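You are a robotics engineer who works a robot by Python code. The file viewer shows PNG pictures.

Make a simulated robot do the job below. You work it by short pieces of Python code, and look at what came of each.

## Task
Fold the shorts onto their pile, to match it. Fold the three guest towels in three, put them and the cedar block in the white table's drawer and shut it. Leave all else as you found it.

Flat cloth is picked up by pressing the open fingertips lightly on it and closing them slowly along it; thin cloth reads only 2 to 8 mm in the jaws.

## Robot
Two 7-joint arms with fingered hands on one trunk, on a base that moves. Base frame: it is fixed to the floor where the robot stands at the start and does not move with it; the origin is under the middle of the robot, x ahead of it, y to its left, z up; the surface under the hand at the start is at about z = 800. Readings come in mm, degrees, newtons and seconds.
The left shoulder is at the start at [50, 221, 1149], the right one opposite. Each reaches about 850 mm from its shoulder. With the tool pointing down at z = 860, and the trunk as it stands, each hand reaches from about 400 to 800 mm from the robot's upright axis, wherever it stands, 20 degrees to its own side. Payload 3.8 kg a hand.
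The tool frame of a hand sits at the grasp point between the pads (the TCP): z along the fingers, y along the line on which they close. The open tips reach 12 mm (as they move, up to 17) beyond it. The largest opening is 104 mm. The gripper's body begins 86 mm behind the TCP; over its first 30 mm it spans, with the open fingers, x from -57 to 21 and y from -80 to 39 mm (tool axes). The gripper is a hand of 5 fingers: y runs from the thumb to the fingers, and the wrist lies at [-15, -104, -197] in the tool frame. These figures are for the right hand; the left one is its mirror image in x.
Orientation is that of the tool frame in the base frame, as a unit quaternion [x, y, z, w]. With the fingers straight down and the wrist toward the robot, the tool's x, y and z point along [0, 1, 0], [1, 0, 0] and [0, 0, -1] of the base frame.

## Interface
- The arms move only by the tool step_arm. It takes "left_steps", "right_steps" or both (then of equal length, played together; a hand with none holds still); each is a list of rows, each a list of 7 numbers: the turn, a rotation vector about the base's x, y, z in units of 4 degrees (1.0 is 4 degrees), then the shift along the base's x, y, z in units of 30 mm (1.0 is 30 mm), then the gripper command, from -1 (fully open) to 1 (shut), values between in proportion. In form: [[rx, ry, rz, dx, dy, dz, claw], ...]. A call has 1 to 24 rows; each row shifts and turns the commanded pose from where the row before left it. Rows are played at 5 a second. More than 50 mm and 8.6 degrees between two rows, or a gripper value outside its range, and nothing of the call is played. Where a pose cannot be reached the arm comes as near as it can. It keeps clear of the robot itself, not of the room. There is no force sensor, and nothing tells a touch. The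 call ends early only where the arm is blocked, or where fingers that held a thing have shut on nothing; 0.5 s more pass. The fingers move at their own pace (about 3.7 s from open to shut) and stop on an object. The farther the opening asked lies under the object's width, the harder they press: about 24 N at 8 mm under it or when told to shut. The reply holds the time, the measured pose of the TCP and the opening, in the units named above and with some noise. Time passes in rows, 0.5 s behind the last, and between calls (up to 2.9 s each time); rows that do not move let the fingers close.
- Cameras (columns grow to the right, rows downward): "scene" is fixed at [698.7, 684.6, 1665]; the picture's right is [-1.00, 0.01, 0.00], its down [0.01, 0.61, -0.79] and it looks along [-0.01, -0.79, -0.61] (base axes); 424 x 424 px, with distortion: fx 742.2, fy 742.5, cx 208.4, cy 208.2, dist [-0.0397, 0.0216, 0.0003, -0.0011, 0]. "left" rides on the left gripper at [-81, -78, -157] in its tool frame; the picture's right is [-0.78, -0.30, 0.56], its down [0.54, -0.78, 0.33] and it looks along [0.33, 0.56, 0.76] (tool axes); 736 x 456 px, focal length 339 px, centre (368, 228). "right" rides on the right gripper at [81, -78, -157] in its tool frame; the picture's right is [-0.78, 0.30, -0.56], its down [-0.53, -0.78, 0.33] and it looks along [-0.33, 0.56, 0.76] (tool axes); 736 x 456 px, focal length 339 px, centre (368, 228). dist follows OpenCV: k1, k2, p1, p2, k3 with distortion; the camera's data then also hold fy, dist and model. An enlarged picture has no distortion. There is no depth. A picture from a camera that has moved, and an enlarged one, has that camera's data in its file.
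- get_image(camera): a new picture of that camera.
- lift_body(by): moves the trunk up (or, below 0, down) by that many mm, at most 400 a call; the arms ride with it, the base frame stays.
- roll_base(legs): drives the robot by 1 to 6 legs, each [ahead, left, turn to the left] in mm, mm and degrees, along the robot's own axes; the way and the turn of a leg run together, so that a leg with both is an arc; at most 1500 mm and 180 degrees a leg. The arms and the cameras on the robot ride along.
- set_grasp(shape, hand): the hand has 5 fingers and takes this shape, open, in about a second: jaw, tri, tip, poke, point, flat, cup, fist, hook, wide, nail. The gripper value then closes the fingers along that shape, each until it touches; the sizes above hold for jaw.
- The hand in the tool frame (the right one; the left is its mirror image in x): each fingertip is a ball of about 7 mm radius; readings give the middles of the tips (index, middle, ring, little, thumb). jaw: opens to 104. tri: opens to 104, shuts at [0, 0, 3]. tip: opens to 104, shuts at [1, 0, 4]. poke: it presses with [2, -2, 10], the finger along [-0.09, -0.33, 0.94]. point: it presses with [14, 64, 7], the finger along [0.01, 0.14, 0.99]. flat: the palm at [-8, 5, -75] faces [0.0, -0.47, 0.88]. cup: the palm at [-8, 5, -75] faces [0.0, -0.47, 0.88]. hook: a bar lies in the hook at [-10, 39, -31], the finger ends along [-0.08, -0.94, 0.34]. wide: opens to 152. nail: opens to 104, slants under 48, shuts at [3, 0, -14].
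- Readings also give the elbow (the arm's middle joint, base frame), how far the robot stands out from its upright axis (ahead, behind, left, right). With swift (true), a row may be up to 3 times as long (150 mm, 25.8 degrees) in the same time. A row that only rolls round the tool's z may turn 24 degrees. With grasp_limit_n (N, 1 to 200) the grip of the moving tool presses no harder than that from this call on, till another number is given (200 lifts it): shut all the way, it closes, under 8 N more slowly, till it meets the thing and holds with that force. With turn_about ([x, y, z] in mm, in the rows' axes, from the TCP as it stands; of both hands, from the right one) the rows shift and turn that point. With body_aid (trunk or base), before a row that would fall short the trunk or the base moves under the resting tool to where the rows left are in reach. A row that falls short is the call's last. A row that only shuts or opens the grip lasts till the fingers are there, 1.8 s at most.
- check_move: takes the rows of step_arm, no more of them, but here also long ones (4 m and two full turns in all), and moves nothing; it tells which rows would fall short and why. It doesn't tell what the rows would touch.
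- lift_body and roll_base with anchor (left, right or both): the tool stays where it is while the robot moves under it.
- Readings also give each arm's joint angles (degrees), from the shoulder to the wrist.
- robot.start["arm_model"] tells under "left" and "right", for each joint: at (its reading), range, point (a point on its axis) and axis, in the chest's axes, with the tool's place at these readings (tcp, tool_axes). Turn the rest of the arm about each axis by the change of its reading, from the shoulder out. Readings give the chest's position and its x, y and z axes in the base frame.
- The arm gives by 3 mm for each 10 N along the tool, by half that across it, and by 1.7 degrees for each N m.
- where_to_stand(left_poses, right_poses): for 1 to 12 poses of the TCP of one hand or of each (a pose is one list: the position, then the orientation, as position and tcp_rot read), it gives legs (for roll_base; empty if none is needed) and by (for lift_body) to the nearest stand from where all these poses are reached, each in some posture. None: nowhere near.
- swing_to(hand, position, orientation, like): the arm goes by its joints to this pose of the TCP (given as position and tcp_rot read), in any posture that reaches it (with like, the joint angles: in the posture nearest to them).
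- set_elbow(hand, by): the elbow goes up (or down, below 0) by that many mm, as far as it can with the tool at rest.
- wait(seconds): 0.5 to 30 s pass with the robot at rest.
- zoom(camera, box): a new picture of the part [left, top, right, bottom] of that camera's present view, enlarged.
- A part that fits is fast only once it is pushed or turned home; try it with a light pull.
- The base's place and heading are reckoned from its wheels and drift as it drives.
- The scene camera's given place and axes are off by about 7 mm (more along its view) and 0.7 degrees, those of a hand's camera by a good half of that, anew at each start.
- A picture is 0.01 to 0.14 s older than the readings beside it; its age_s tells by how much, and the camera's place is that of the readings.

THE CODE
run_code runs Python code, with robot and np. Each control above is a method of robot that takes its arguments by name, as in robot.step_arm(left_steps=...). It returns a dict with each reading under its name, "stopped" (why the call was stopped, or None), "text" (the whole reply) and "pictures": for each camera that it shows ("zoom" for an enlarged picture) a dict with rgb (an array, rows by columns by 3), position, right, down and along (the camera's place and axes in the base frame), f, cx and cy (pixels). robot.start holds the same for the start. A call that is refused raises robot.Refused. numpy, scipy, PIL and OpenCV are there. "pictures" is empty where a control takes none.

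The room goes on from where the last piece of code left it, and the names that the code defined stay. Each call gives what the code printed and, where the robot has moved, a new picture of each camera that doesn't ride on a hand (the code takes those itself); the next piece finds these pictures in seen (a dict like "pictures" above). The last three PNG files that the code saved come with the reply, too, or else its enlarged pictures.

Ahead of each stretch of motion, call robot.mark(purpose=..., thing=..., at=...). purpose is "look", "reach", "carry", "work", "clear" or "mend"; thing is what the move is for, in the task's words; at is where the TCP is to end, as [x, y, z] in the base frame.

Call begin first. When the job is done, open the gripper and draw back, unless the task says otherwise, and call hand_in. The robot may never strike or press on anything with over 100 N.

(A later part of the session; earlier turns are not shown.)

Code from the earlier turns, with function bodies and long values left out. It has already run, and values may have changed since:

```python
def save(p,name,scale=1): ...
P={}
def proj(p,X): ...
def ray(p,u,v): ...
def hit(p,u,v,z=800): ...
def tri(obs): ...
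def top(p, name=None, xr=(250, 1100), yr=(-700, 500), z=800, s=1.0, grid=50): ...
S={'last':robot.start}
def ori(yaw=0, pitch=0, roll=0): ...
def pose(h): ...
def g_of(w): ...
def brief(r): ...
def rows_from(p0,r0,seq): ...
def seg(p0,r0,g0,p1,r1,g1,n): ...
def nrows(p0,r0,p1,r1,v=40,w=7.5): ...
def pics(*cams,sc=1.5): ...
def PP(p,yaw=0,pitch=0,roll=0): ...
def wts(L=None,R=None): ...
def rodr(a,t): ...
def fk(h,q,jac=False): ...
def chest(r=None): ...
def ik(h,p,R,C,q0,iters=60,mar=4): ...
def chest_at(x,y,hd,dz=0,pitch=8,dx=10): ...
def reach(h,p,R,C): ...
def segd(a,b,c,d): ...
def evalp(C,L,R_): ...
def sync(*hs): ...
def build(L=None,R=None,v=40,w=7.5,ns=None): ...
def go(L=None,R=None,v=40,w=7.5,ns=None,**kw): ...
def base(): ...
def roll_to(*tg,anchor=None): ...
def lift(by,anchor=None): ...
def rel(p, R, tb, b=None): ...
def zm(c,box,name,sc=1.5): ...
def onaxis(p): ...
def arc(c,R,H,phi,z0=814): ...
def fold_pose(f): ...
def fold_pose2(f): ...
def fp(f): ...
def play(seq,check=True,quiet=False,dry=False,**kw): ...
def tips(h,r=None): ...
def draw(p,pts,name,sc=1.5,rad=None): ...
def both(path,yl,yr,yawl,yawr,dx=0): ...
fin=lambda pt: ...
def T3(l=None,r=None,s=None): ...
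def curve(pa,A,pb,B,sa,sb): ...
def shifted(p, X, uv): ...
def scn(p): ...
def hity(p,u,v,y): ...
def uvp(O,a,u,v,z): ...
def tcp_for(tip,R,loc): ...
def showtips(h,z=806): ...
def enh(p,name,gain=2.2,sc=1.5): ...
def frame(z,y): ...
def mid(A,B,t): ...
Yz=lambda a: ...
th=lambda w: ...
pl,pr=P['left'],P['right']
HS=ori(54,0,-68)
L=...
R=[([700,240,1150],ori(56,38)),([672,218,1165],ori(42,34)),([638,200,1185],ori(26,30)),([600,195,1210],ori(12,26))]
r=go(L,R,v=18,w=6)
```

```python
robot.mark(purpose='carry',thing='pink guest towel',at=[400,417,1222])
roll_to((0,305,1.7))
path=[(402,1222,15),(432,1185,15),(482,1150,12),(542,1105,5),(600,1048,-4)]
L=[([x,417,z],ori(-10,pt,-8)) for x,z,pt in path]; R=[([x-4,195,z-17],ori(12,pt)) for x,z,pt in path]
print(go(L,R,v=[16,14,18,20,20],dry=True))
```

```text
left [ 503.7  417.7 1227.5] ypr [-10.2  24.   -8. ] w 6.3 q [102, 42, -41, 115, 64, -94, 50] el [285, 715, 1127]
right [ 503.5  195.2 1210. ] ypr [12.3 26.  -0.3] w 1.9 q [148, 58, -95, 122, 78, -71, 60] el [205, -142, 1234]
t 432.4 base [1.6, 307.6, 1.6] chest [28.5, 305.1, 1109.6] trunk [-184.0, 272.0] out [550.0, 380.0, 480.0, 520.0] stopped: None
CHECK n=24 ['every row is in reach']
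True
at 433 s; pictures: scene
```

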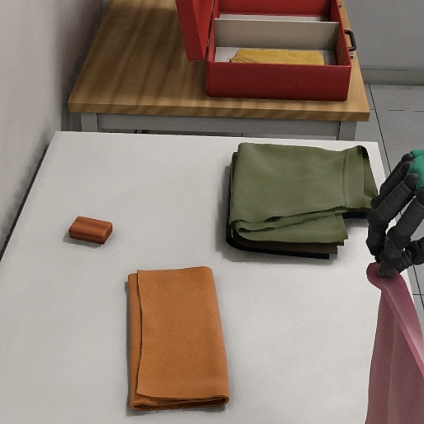

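```python
robot.mark(purpose='work',thing='pink guest towel',at=[615,417,1048])
for x0,pt0 in [(385,12),(400,15)]:
    path=[(x0,1220,pt0),(x0+22,1197,14),(455,1178,14),(505,1140,10),(560,1098,3),(615,1048,-6)]
    L=[([x,417,z],ori(-10,pt,-8)) for x,z,pt in path]; R=[([x-4,195,z-17],ori(12,pt)) for x,z,pt in path]
    r=go(L,R,v=[13,10,12,16,18,18])
    if r: break
pics('left','right'); enh(P['left'],'left.png',1.4); enh(P['right'],'right.png',1.4)
```

```text
left [ 614.5  416.2 1046.7] ypr [-10.1  -5.7  -8.1] w 6.0 q [99, 33, -63, 84, 72, -87, 38] el [316, 671, 1108]
right [ 611.3  195.6 1030.6] ypr [12.  -6.1 -0.1] w 1.9 q [123, 39, -97, 89, 87, -73, 41] el [306, -70, 1190]
t 441.4 base [1.8, 307.7, 1.6] chest [28.7, 305.1, 1109.3] trunk [-184.0, 272.0] out [670.0, 380.0, 440.0, 460.0] stopped: None
err {'left': [-0.5, -0.8, -1.3], 'right': [0.3, 0.6, -0.4]}
at 443 s; pictures: scene, left.png, right.png
```

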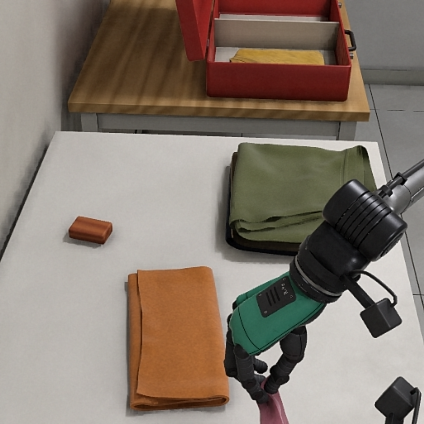

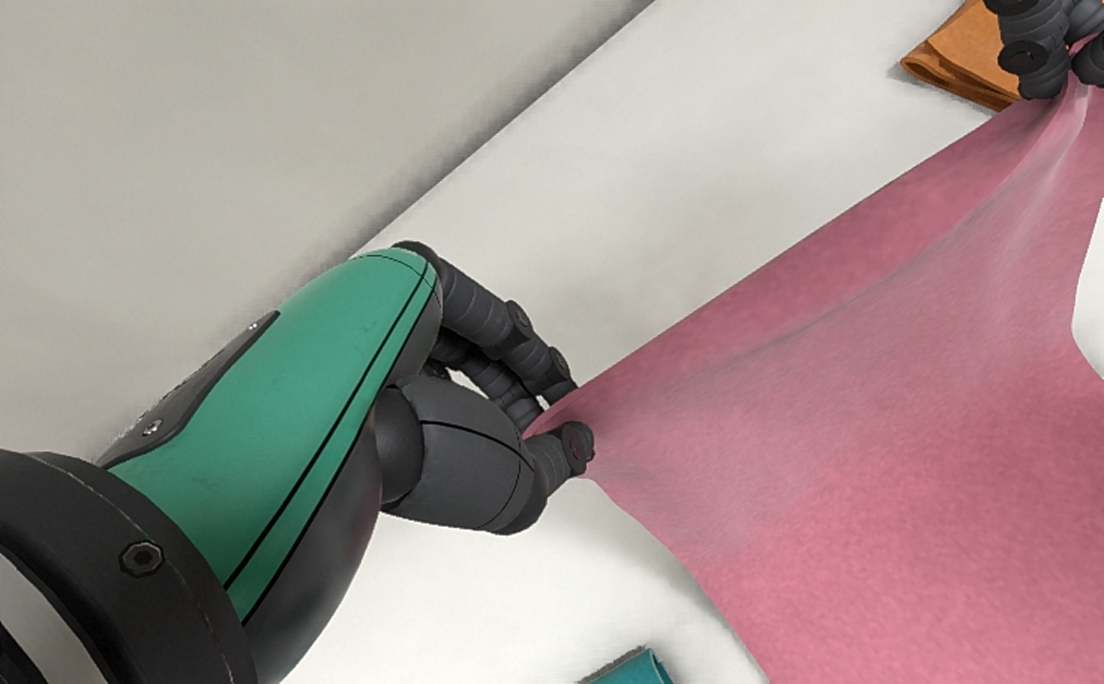

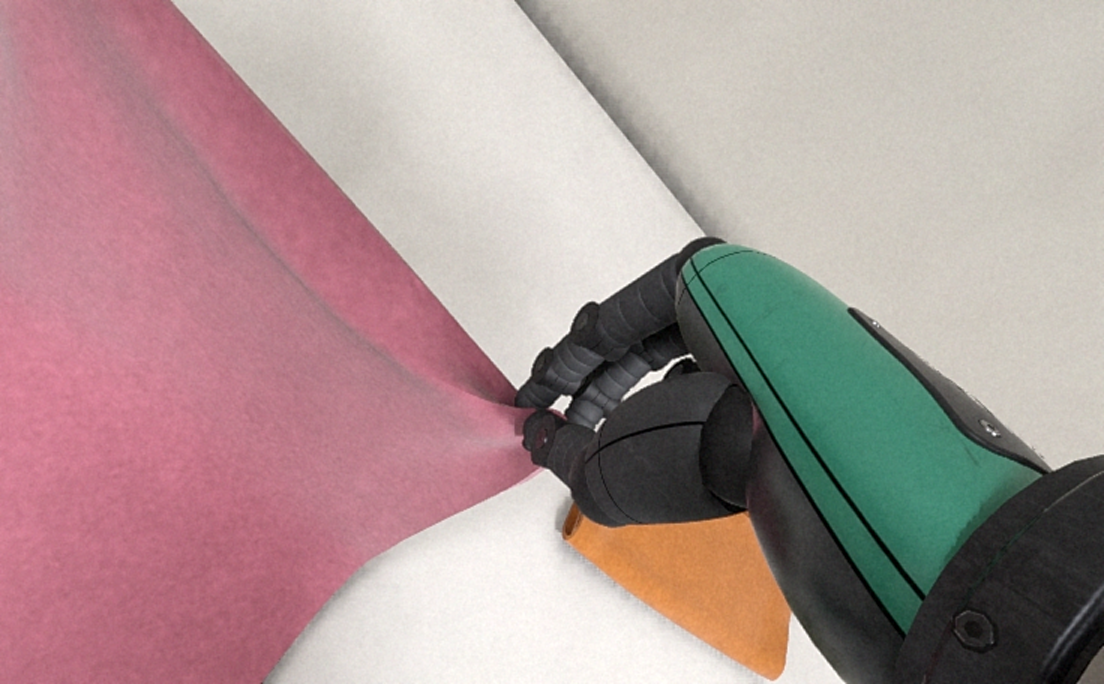

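```python
top(P['left'],'t1.png',xr=(330,730),yr=(100,560),z=806,s=1.8)
top(P['right'],'t2.png',xr=(330,730),yr=(60,520),z=806,s=1.8)
```

```text
at 443 s; pictures: t1.png, t2.png
```

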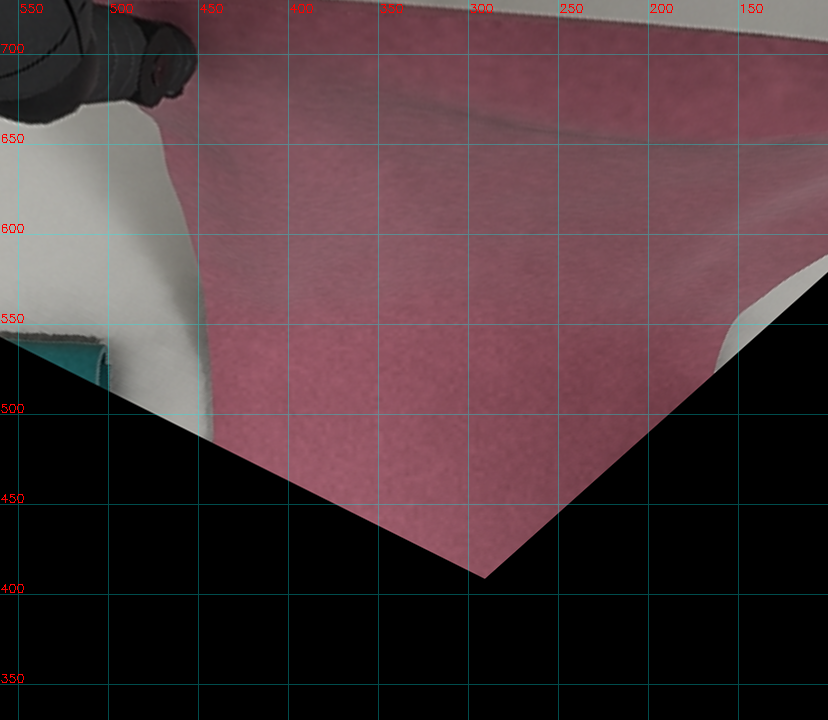

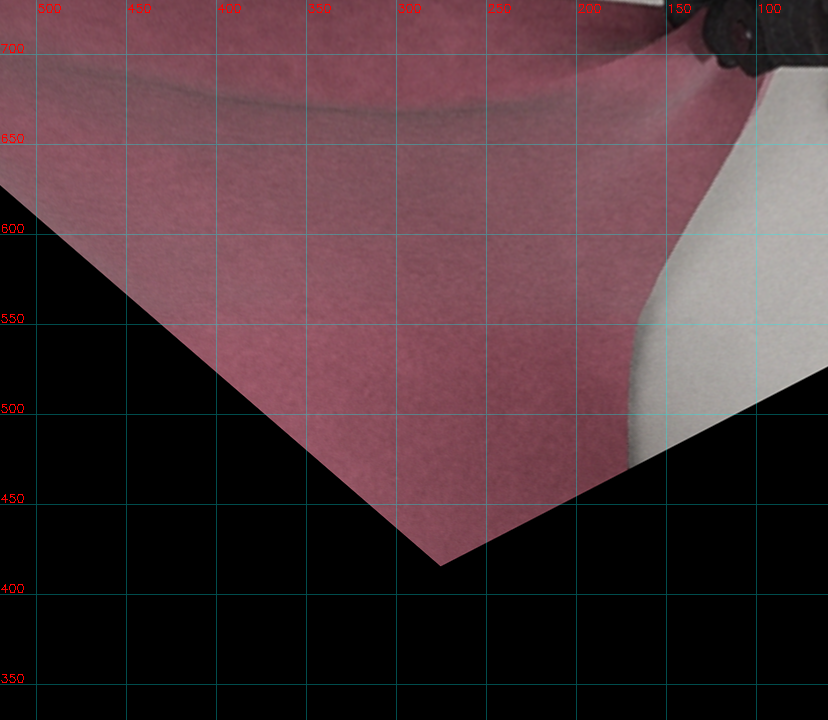

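```python
for x,z,pt in [(630,1030,-18),(625,1035,-15),(622,1038,-12)]:
    r=go([([x,417,z],ori(-10,pt,-8))],[([x-4,195,z-17],ori(12,pt))],v=10,w=4)
    if r: break
pics('left','right')
top(P['left'],'t1.png',xr=(300,700),yr=(100,560),z=806,s=1.8)
top(P['right'],'t2.png',xr=(300,700),yr=(60,520),z=806,s=1.8)
```

```text
left [ 629.7  416.5 1028.9] ypr [ -9.8 -17.8  -8. ] w 5.2 q [102, 23, -64, 64, 76, -93, 30] el [337, 624, 1120]
right [ 626.2  196.1 1013. ] ypr [ 12.  -18.2   0.1] w 1.9 q [119, 29, -97, 70, 95, -81, 31] el [333, -24, 1183]
t 443.6 base [1.8, 307.7, 1.6] chest [28.6, 305.0, 1109.3] trunk [-184.0, 272.0] out [700.0, 380.0, 390.0, 410.0] stopped: None
err {'left': [-0.3, -0.5, -1.1], 'right': [0.2, 1.1, 0.0]}
at 444 s; pictures: scene, right.png, t1.png, t2.png
```

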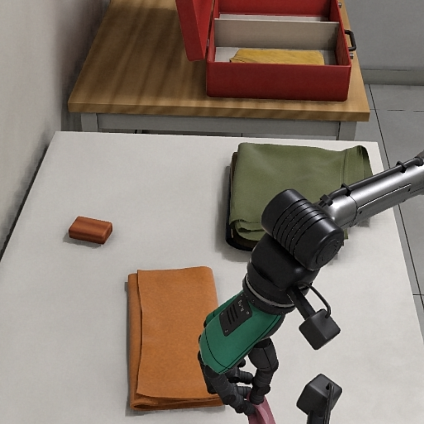

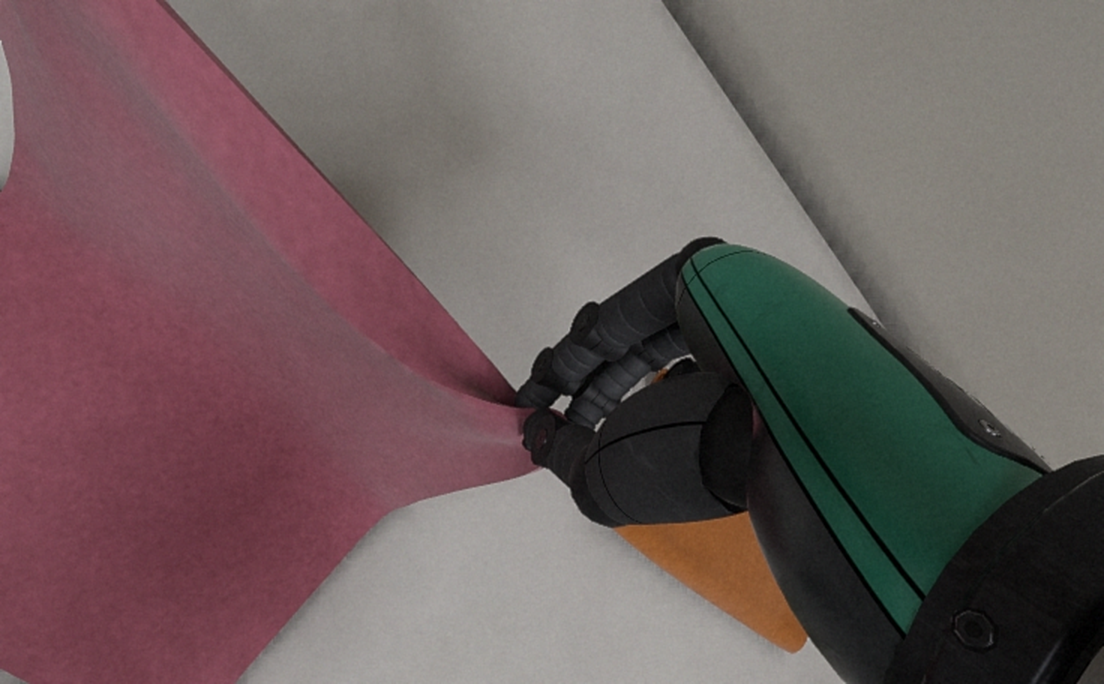

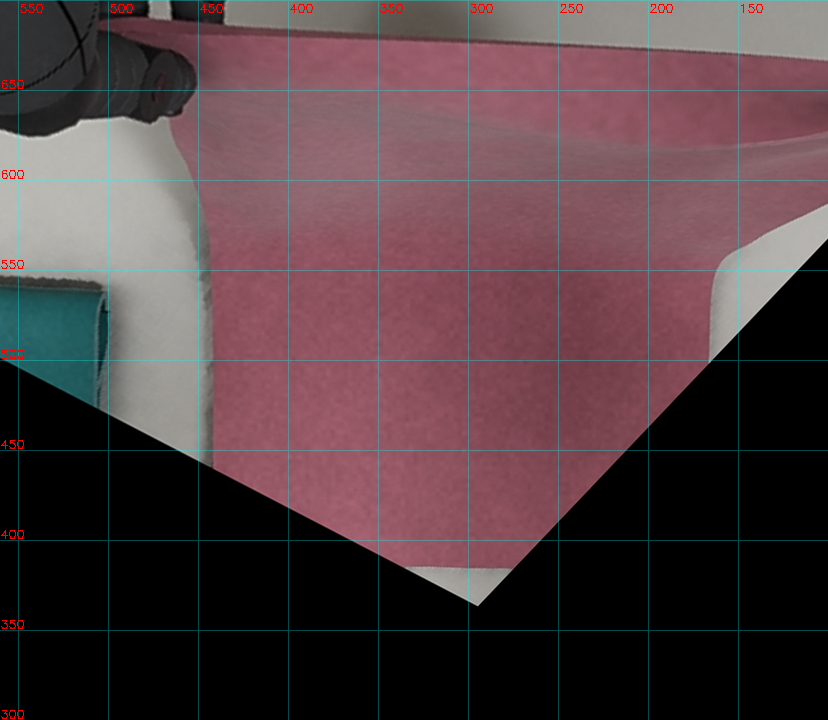

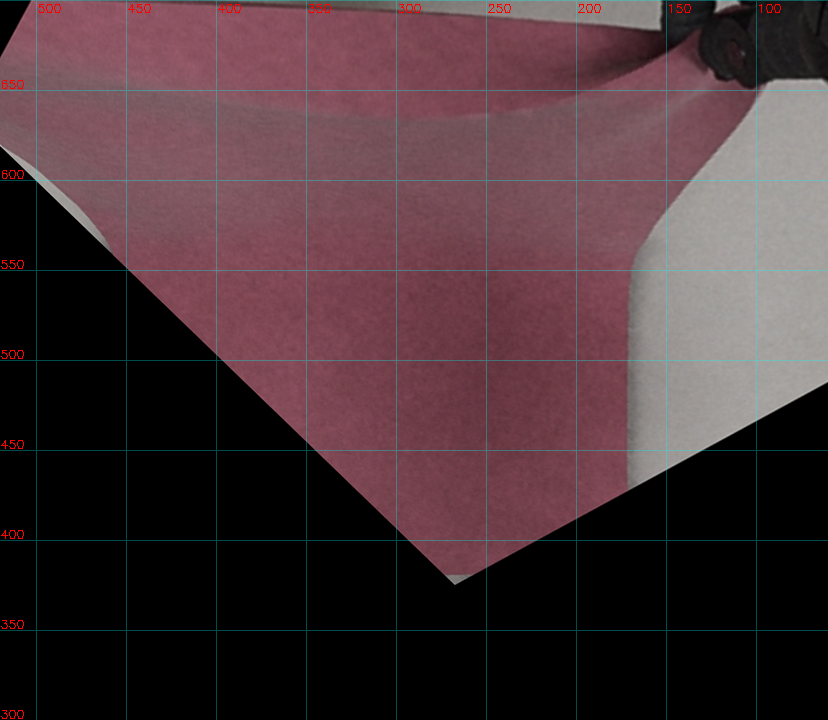

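```python
robot.mark(purpose='work',thing='pink guest towel',at=[554,420,829])
pL=[(686,966,-4),(677,938,2),(636,900,12),(604,869,20),(574,843,27),(554,829,31)]
pR=[(679,952,-4),(672,922,0),(636,888,5),(608,862,7),(584,843,7),(565,831,5)]
L=[([x,420,z],ori(-10,pt,-6)) for x,z,pt in pL]; R=[([x,195,z],ori(12,pt)) for x,z,pt in pR]
r=go(L,R,v=[20,15,16,16,12,10])
if r: pics('left','right'); enh(P['left'],'left.png',1.4); enh(P['right'],'right.png',1.4)
```

```text
left [552.6 419.4 829. ] ypr [-10.1  31.2  -5.8] w 3.5 q [56, 56, -70, 122, -4, -48, 80] el [190, 759, 978]
right [565.2 195.1 830.8] ypr [11.9  5.  -0.2] w 1.8 q [106, 50, -109, 113, 45, -54, 72] el [287, -116, 1108]
t 449.1 base [1.8, 307.7, 1.6] chest [27.8, 305.1, 1109.8] trunk [-184.0, 272.0] out [610.0, 380.0, 520.0, 500.0] stopped: None
err {'left': [-1.4, -0.6, 0.0], 'right': [0.2, 0.1, -0.2]}
at 449 s; pictures: scene, left.png, right.png
```

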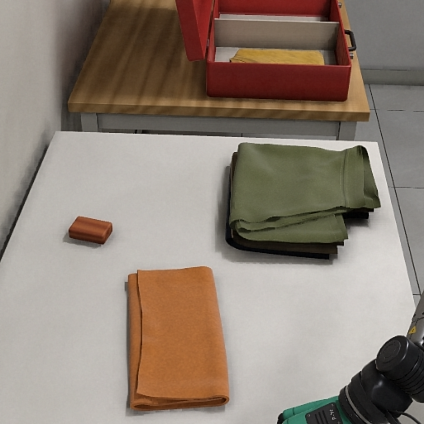

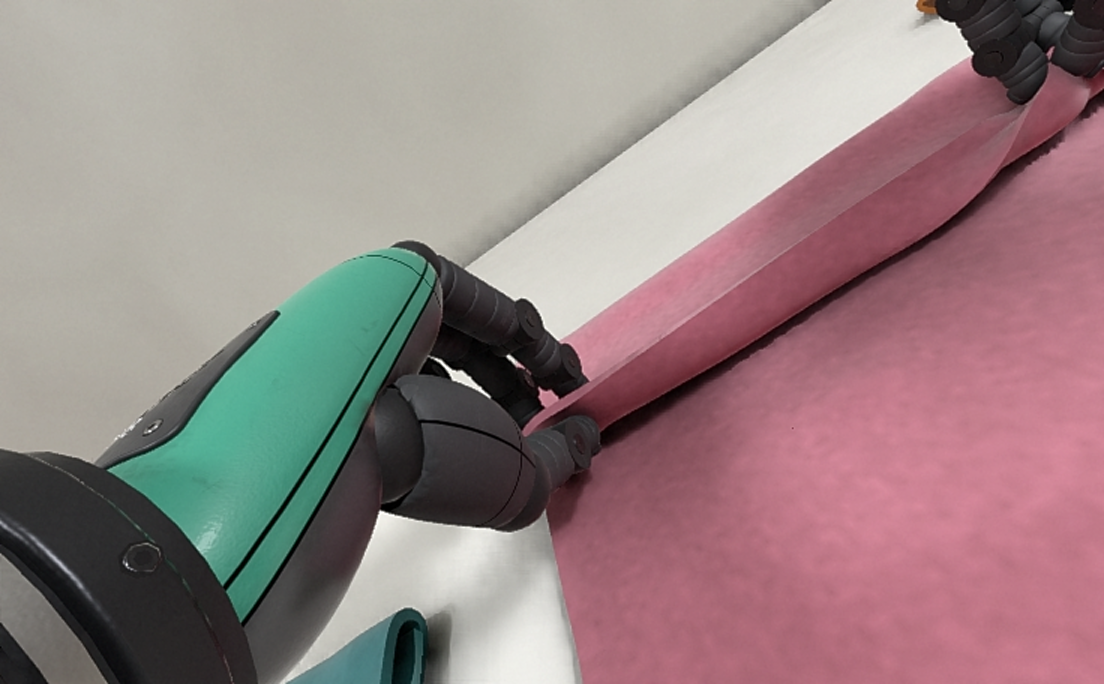

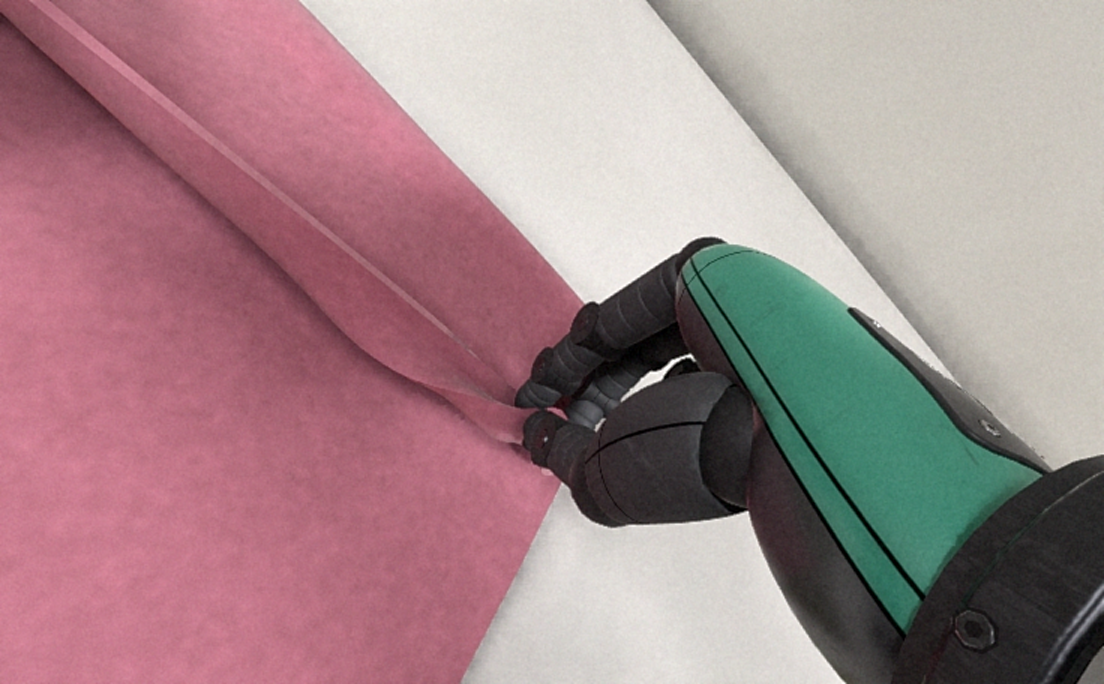

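```python
pl,pr=P['left'],P['right']
print('fold',[hit(pl,u/1.5,v/1.5,815).round(0).tolist() for u,v in [(565,339),(760,205),(965,60)]],[hit(pr,u/1.5,v/1.5,815).round(0).tolist() for u,v in [(582,303),(440,143),(303,2)]])
robot.mark(purpose='clear',thing='pink guest towel',at=[526,420,840])
L=[([542,420,833],ori(-10,29,-5),g_of(40)),([524,420,838],ori(-10,20,-4),g_of(40))]
R=[([558,195,835],ori(12,0),g_of(40)),([555,195,837],ori(12,-4),g_of(52))]
r=go(L,R,v=[10,8],ns=[7,3])
if r: pics('left','right'); enh(P['left'],'left.png',1.4); enh(P['right'],'right.png',1.4)
```

```text
fold [[652.0, 402.0, 815.0], [649.0, 276.0, 815.0], [651.0, 153.0, 815.0]] [[651.0, 207.0, 815.0], [660.0, 310.0, 815.0], [662.0, 392.0, 815.0]]
left [523.2 419.1 838.1] ypr [-9.9 20.4 -3.9] w 38.9 q [63, 57, -72, 127, 14, -58, 71] el [202, 762, 998]
right [554.9 195.8 836.9] ypr [11.9 -4.   0.2] w 49.3 q [109, 48, -109, 109, 61, -57, 63] el [295, -106, 1122]
t 451.6 base [1.8, 307.7, 1.6] chest [28.0, 304.9, 1109.6] trunk [-184.0, 272.0] out [620.0, 380.0, 520.0, 490.0] stopped: None
err {'left': [-0.8, -0.9, 0.1], 'right': [-0.1, 0.8, -0.1]}
at 452 s; pictures: scene, left.png, right.png
```

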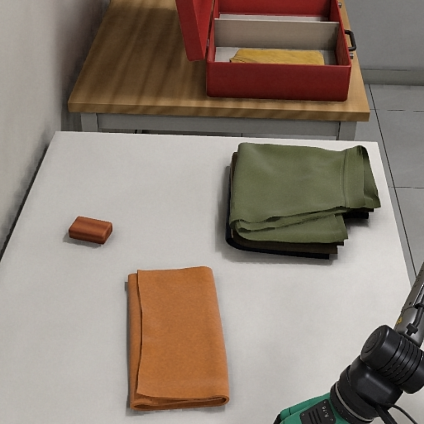

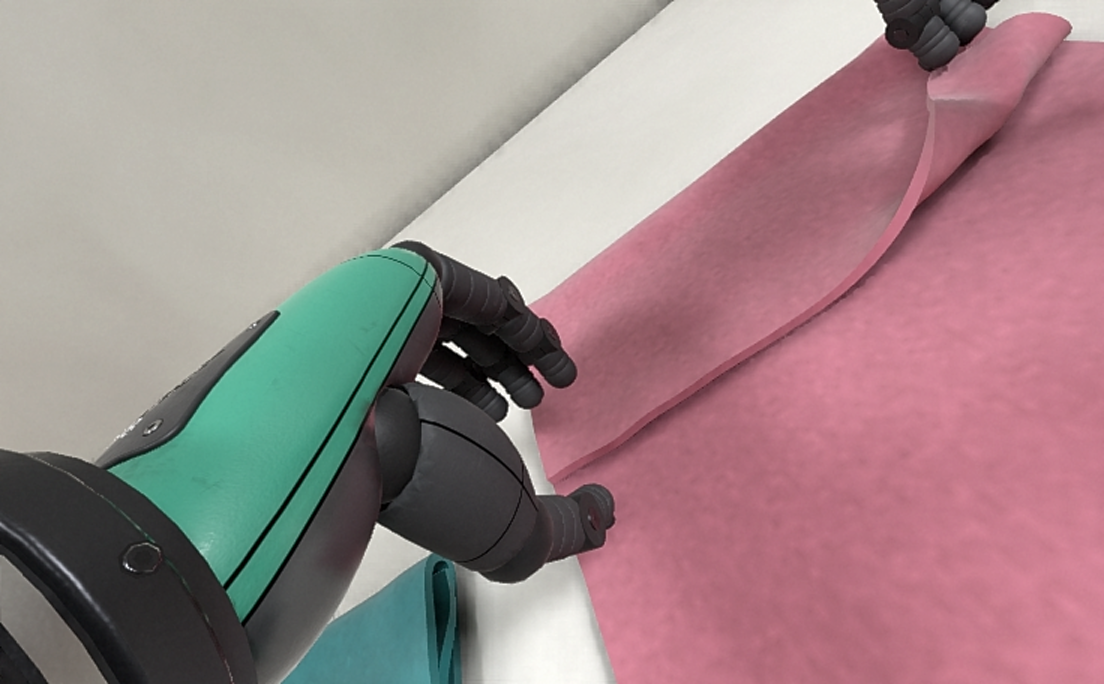

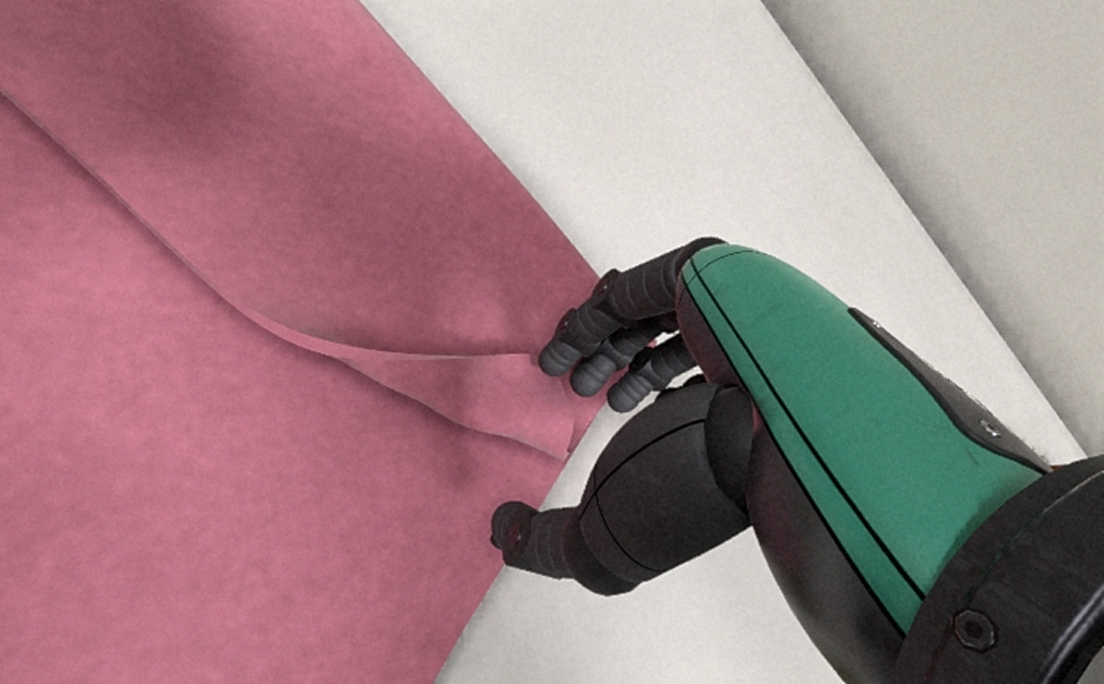

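```python
pr=P['right']
print([hit(pr,u/1.5,v/1.5,822).round(0).tolist() for u,v in [(540,355),(572,385),(565,458),(470,428)]],tips('right').round(0)[[0,1]])
IR=np.array(S['last']['right_fingertips'])[0]
pR=[(601,823,-10),(578,822,-16),(567,826,-19),(558,835,-21),(544,844,-22),(522,848,-22),(495,858,-18)]
R=[(tcp_for([x,209,z],ori(12,pt),IR),ori(12,pt)) for x,z,pt in pR]+[([418,195,850],ori(9,0),g_of(40))]
L=[([520,420,846],ori(-10,17,-3)),([510,420,858],ori(-10,13,-2)),([500,420,864],ori(-10,10,-1)),([490,420,866],ori(-10,8,0)),([475,420,866],ori(-10,6,0)),([460,420,864],ori(-10,4,0)),([442,420,858],ori(-9,2,0)),([420,420,850],ori(-9,0,0))]
robot.mark(purpose='work',thing='pink guest towel',at=[418,195,850])
r=go(L,R,v=[7,8,8,8,9,11,14,14])
if r: pics('left','right'); showtips('left'); showtips('right')
```

```text
[[587.0, 213.0, 822.0], [588.0, 193.0, 822.0], [560.0, 178.0, 822.0], [542.0, 218.0, 822.0]] [[585. 208. 831.]
 [589. 192. 831.]]
left [419.3 420.1 850. ] ypr [-8.8  0.2 -0.1] w 38.9 q [70, 57, -71, 139, 39, -82, 68] el [214, 762, 1016]
right [418.  195.8 849.8] ypr [ 8.8 -0.1  0.2] w 40.0 q [112, 60, -112, 142, 45, -70, 85] el [249, -149, 1122]
t 456.4 base [1.8, 307.7, 1.6] chest [27.9, 305.1, 1109.7] trunk [-184.0, 272.0] out [490.0, 380.0, 510.0, 520.0] stopped: None
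err {'left': [-0.7, 0.1, 0.0], 'right': [0.0, 0.8, -0.2]}
at 456 s; pictures: scene, left.png, right.png
```

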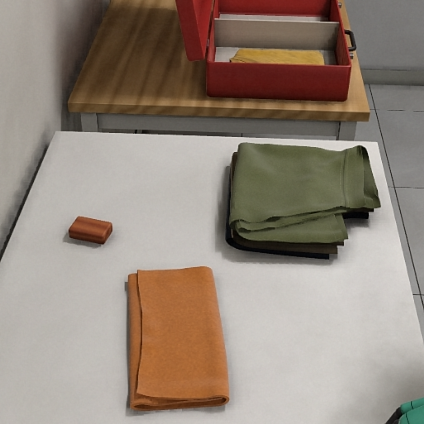

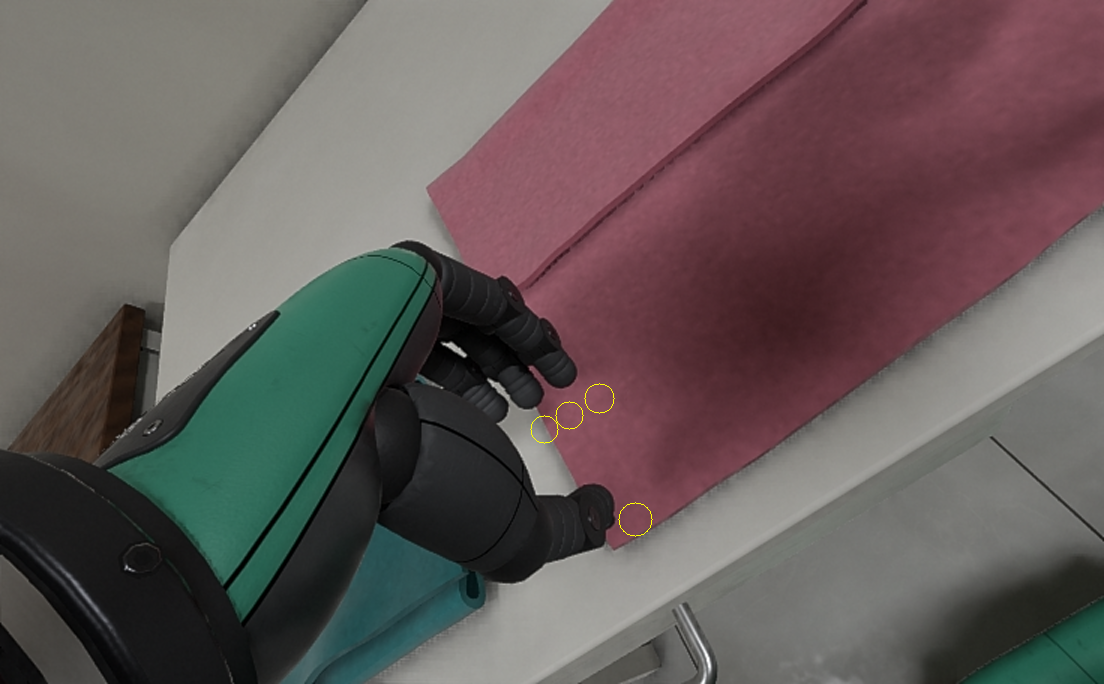

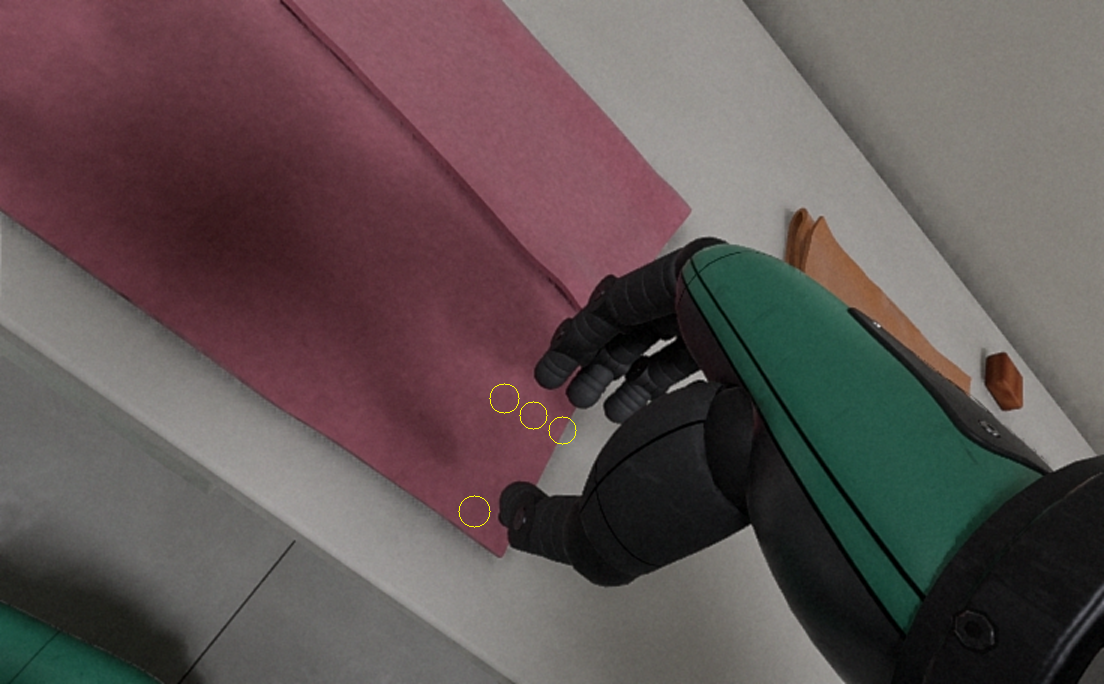

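```python
pl,pr=P['left'],P['right']
print('L',[hit(pl,u/1.5,v/1.5,z).round(0).tolist() for u,v,z in [(613,549,806),(527,284,810),(427,188,816)]])
print('R',[hit(pr,u/1.5,v/1.5,z).round(0).tolist() for u,v,z in [(501,557,806),(580,306,810),(691,210,816)]])
robot.mark(purpose='reach',thing='pink guest towel',at=[419,419,814])
r=go([([419,419,822],None),([419,419,811.3],None)],[([411,195,822],None),([411,195,811.3],None)],v=[12,5],quiet=True)
if r:
    r=go([(None,None,1.0),(None,None,1.0)],[(None,None,1.0),(None,None,1.0)],ns=[9,2])
    pics('left','right'); enh(P['left'],'left.png',1.4); enh(P['right'],'right.png',1.4)
```

```text
L [[387.0, 439.0, 806.0], [527.0, 410.0, 810.0], [661.0, 434.0, 816.0]]
R [[385.0, 171.0, 806.0], [515.0, 198.0, 810.0], [652.0, 164.0, 816.0]]
left [418.3 417.4 814.7] ypr [-8.9  0.6 -0.4] w 7.8 q [66, 57, -74, 138, 32, -79, 69] el [208, 761, 1001]
right [412.3 195.6 814.6] ypr [8.9 0.4 0. ] w 6.3 q [108, 59, -117, 141, 36, -69, 89] el [255, -145, 1108]
t 461.0 base [1.8, 307.6, 1.6] chest [27.2, 304.7, 1108.8] trunk [-184.0, 272.0] out [470.0, 380.0, 510.0, 520.0] stopped: None
err {'left': [-0.7, -1.6, 3.4], 'right': [1.3, 0.6, 3.3]}
at 461 s; pictures: scene, left.png, right.png
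```

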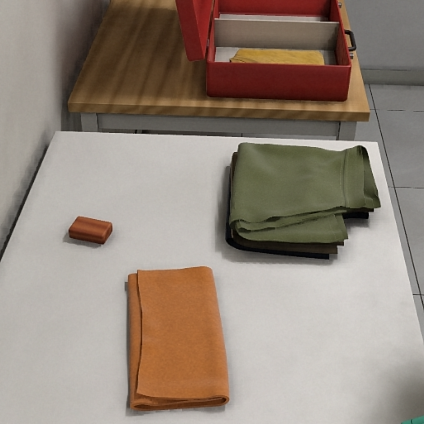

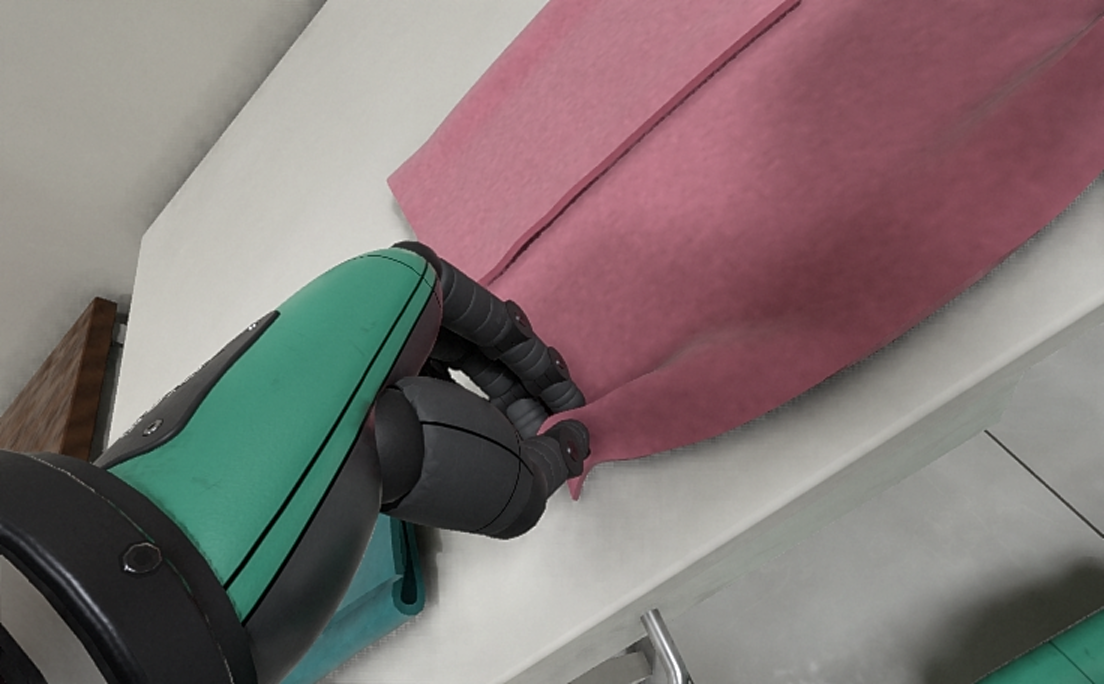

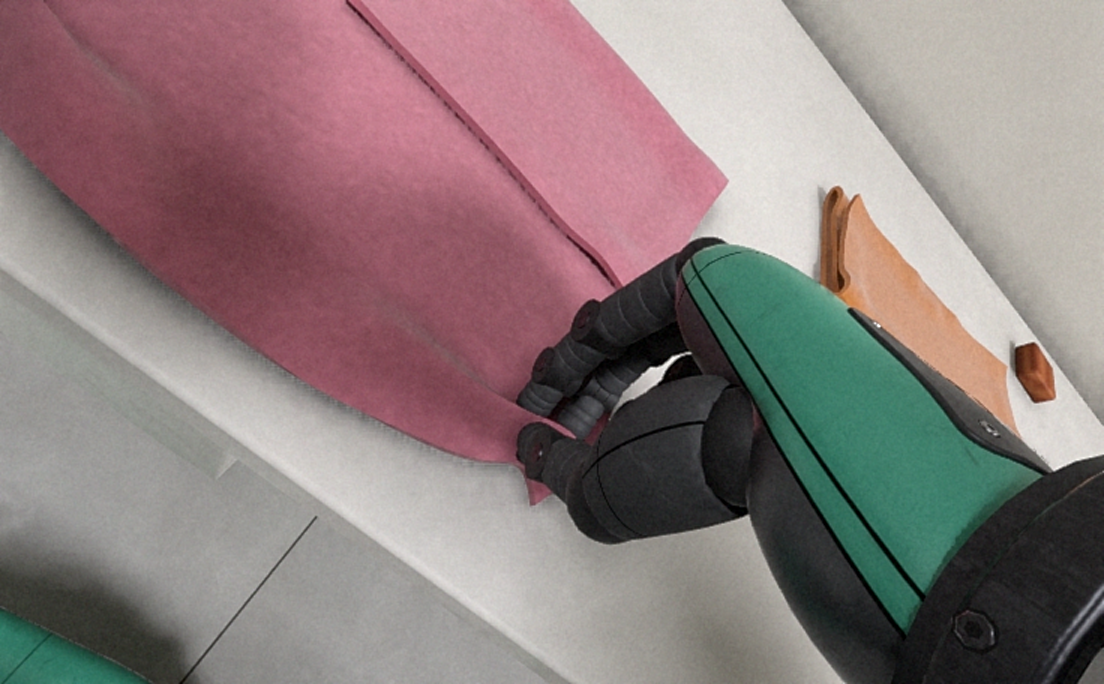

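```python
robot.mark(purpose='work',thing='pink guest towel',at=[598,417,832])
path=[(10,830,0),(36,850,0),(66,876,-3),(92,884,-8),(118,870,-12),(136,854,-15),(158,841,-15),(179,832,-15)]
L=[([419+u,419-u*0.02,z],ori(-9,pt)) for u,z,pt in path]
R=[([411+u*0.94,195-u*0.02,z],ori(9,pt)) for u,z,pt in path]
r=go(L,R,v=[9,14,16,16,16,14,12,10])
if r:
    pics('left','right'); enh(P['left'],'left.png',1.4); enh(P['right'],'right.png',1.4)
    top(P['left'],'t1.png',xr=(450,720),yr=(150,480),z=815,s=2.4,grid=25)
```

```text
left [597.9 414.8 832.4] ypr [ -9.  -14.7  -0. ] w 5.0 q [80, 31, -69, 84, 57, -80, 39] el [308, 660, 1018]
right [579.6 192.1 831.3] ypr [  9.  -14.9  -0. ] w 3.4 q [109, 39, -108, 93, 78, -61, 52] el [321, -71, 1125]
t 465.6 base [1.8, 307.7, 1.6] chest [28.3, 304.8, 1109.4] trunk [-184.0, 272.0] out [670.0, 380.0, 420.0, 460.0] stopped: None
err {'left': [-0.1, -0.6, 0.4], 'right': [0.3, 0.7, -0.7]}
at 466 s; pictures: scene, left.png, right.png, t1.png
```

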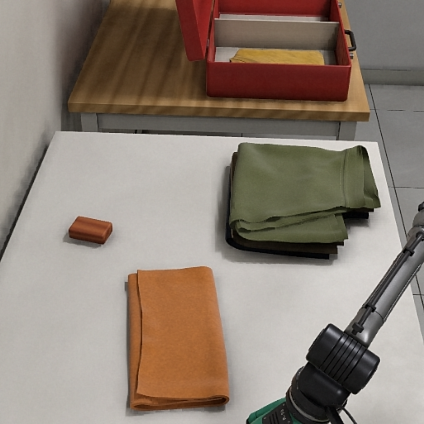

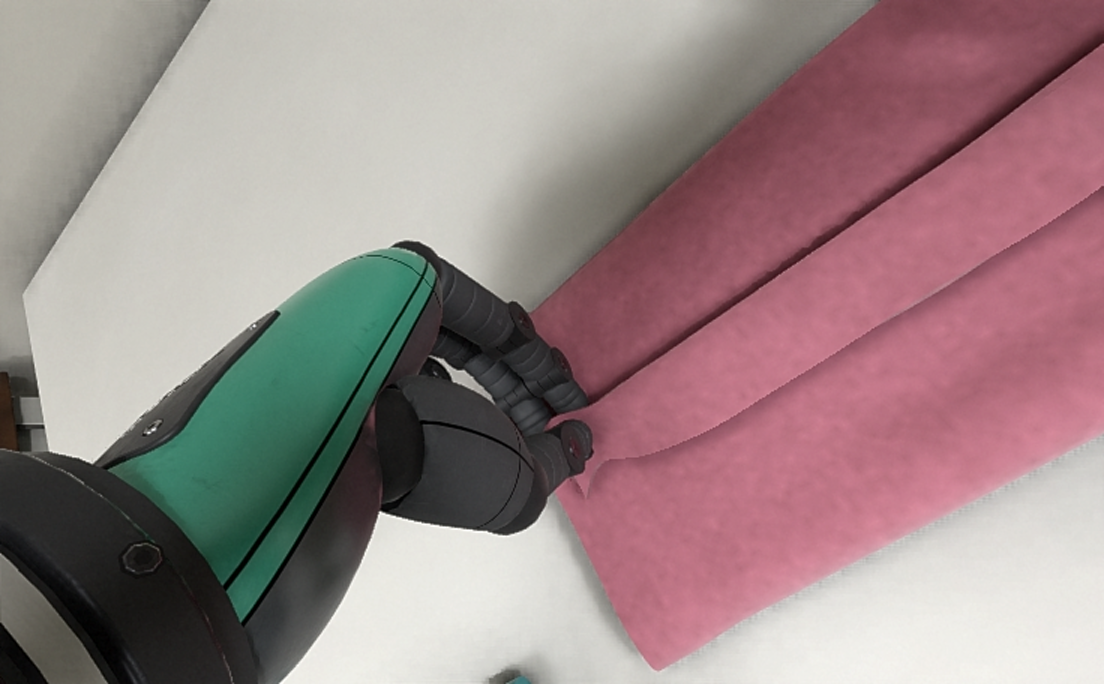

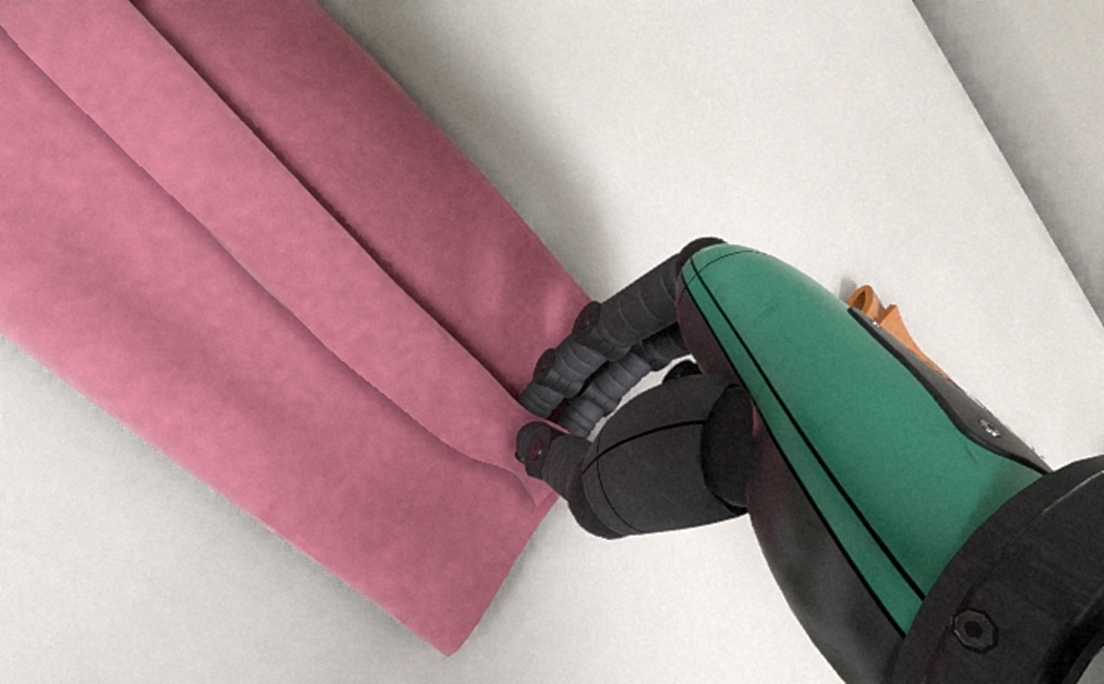

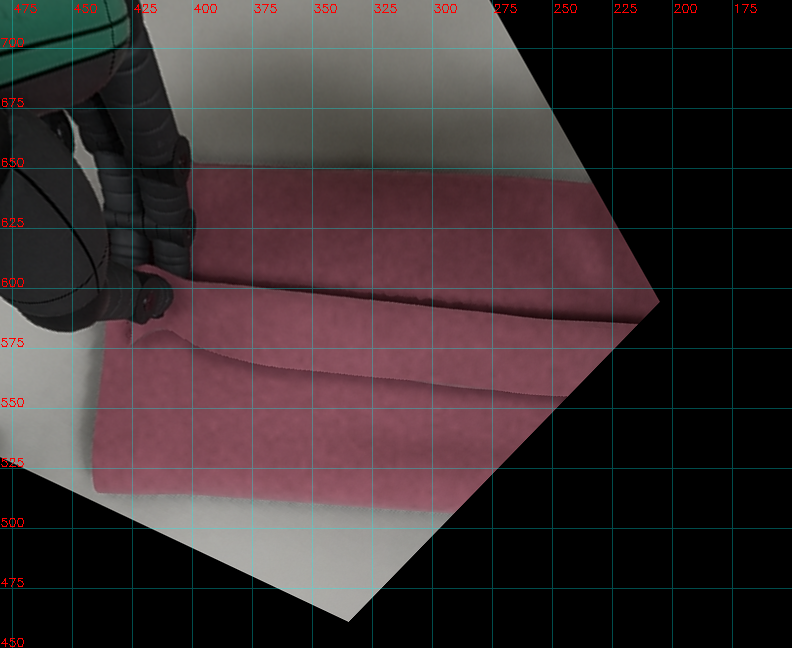

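```python
robot.mark(purpose='work',thing='pink guest towel',at=[608,415,838])
r=go([([608,415,838],ori(-9,4),g_of(56))],[([587,192,838],ori(9,4),g_of(56))],ns=[10])
if r:
    pics('left','right'); enh(P['left'],'left.png',1.4); enh(P['right'],'right.png',1.4); print(tips('left').round(0)[4],tips('right').round(0)[4])
```

```text
left [607.2 415.2 838. ] ypr [-8.8  4.2 -0.2] w 54.5 q [76, 40, -71, 100, 41, -67, 50] el [278, 699, 1007]
right [587.8 192.9 838.1] ypr [9.1 4.1 0. ] w 53.4 q [109, 47, -112, 108, 50, -53, 72] el [298, -103, 1122]
t 468.1 base [1.8, 307.7, 1.6] chest [27.8, 304.9, 1110.2] trunk [-184.0, 272.0] out [680.0, 380.0, 460.0, 490.0] stopped: None
err {'left': [-0.8, 0.2, 0.0], 'right': [0.8, 0.9, 0.1]}
[572. 422. 832.] [552. 188. 832.]
at 468 s; pictures: scene, left.png, right.png
```

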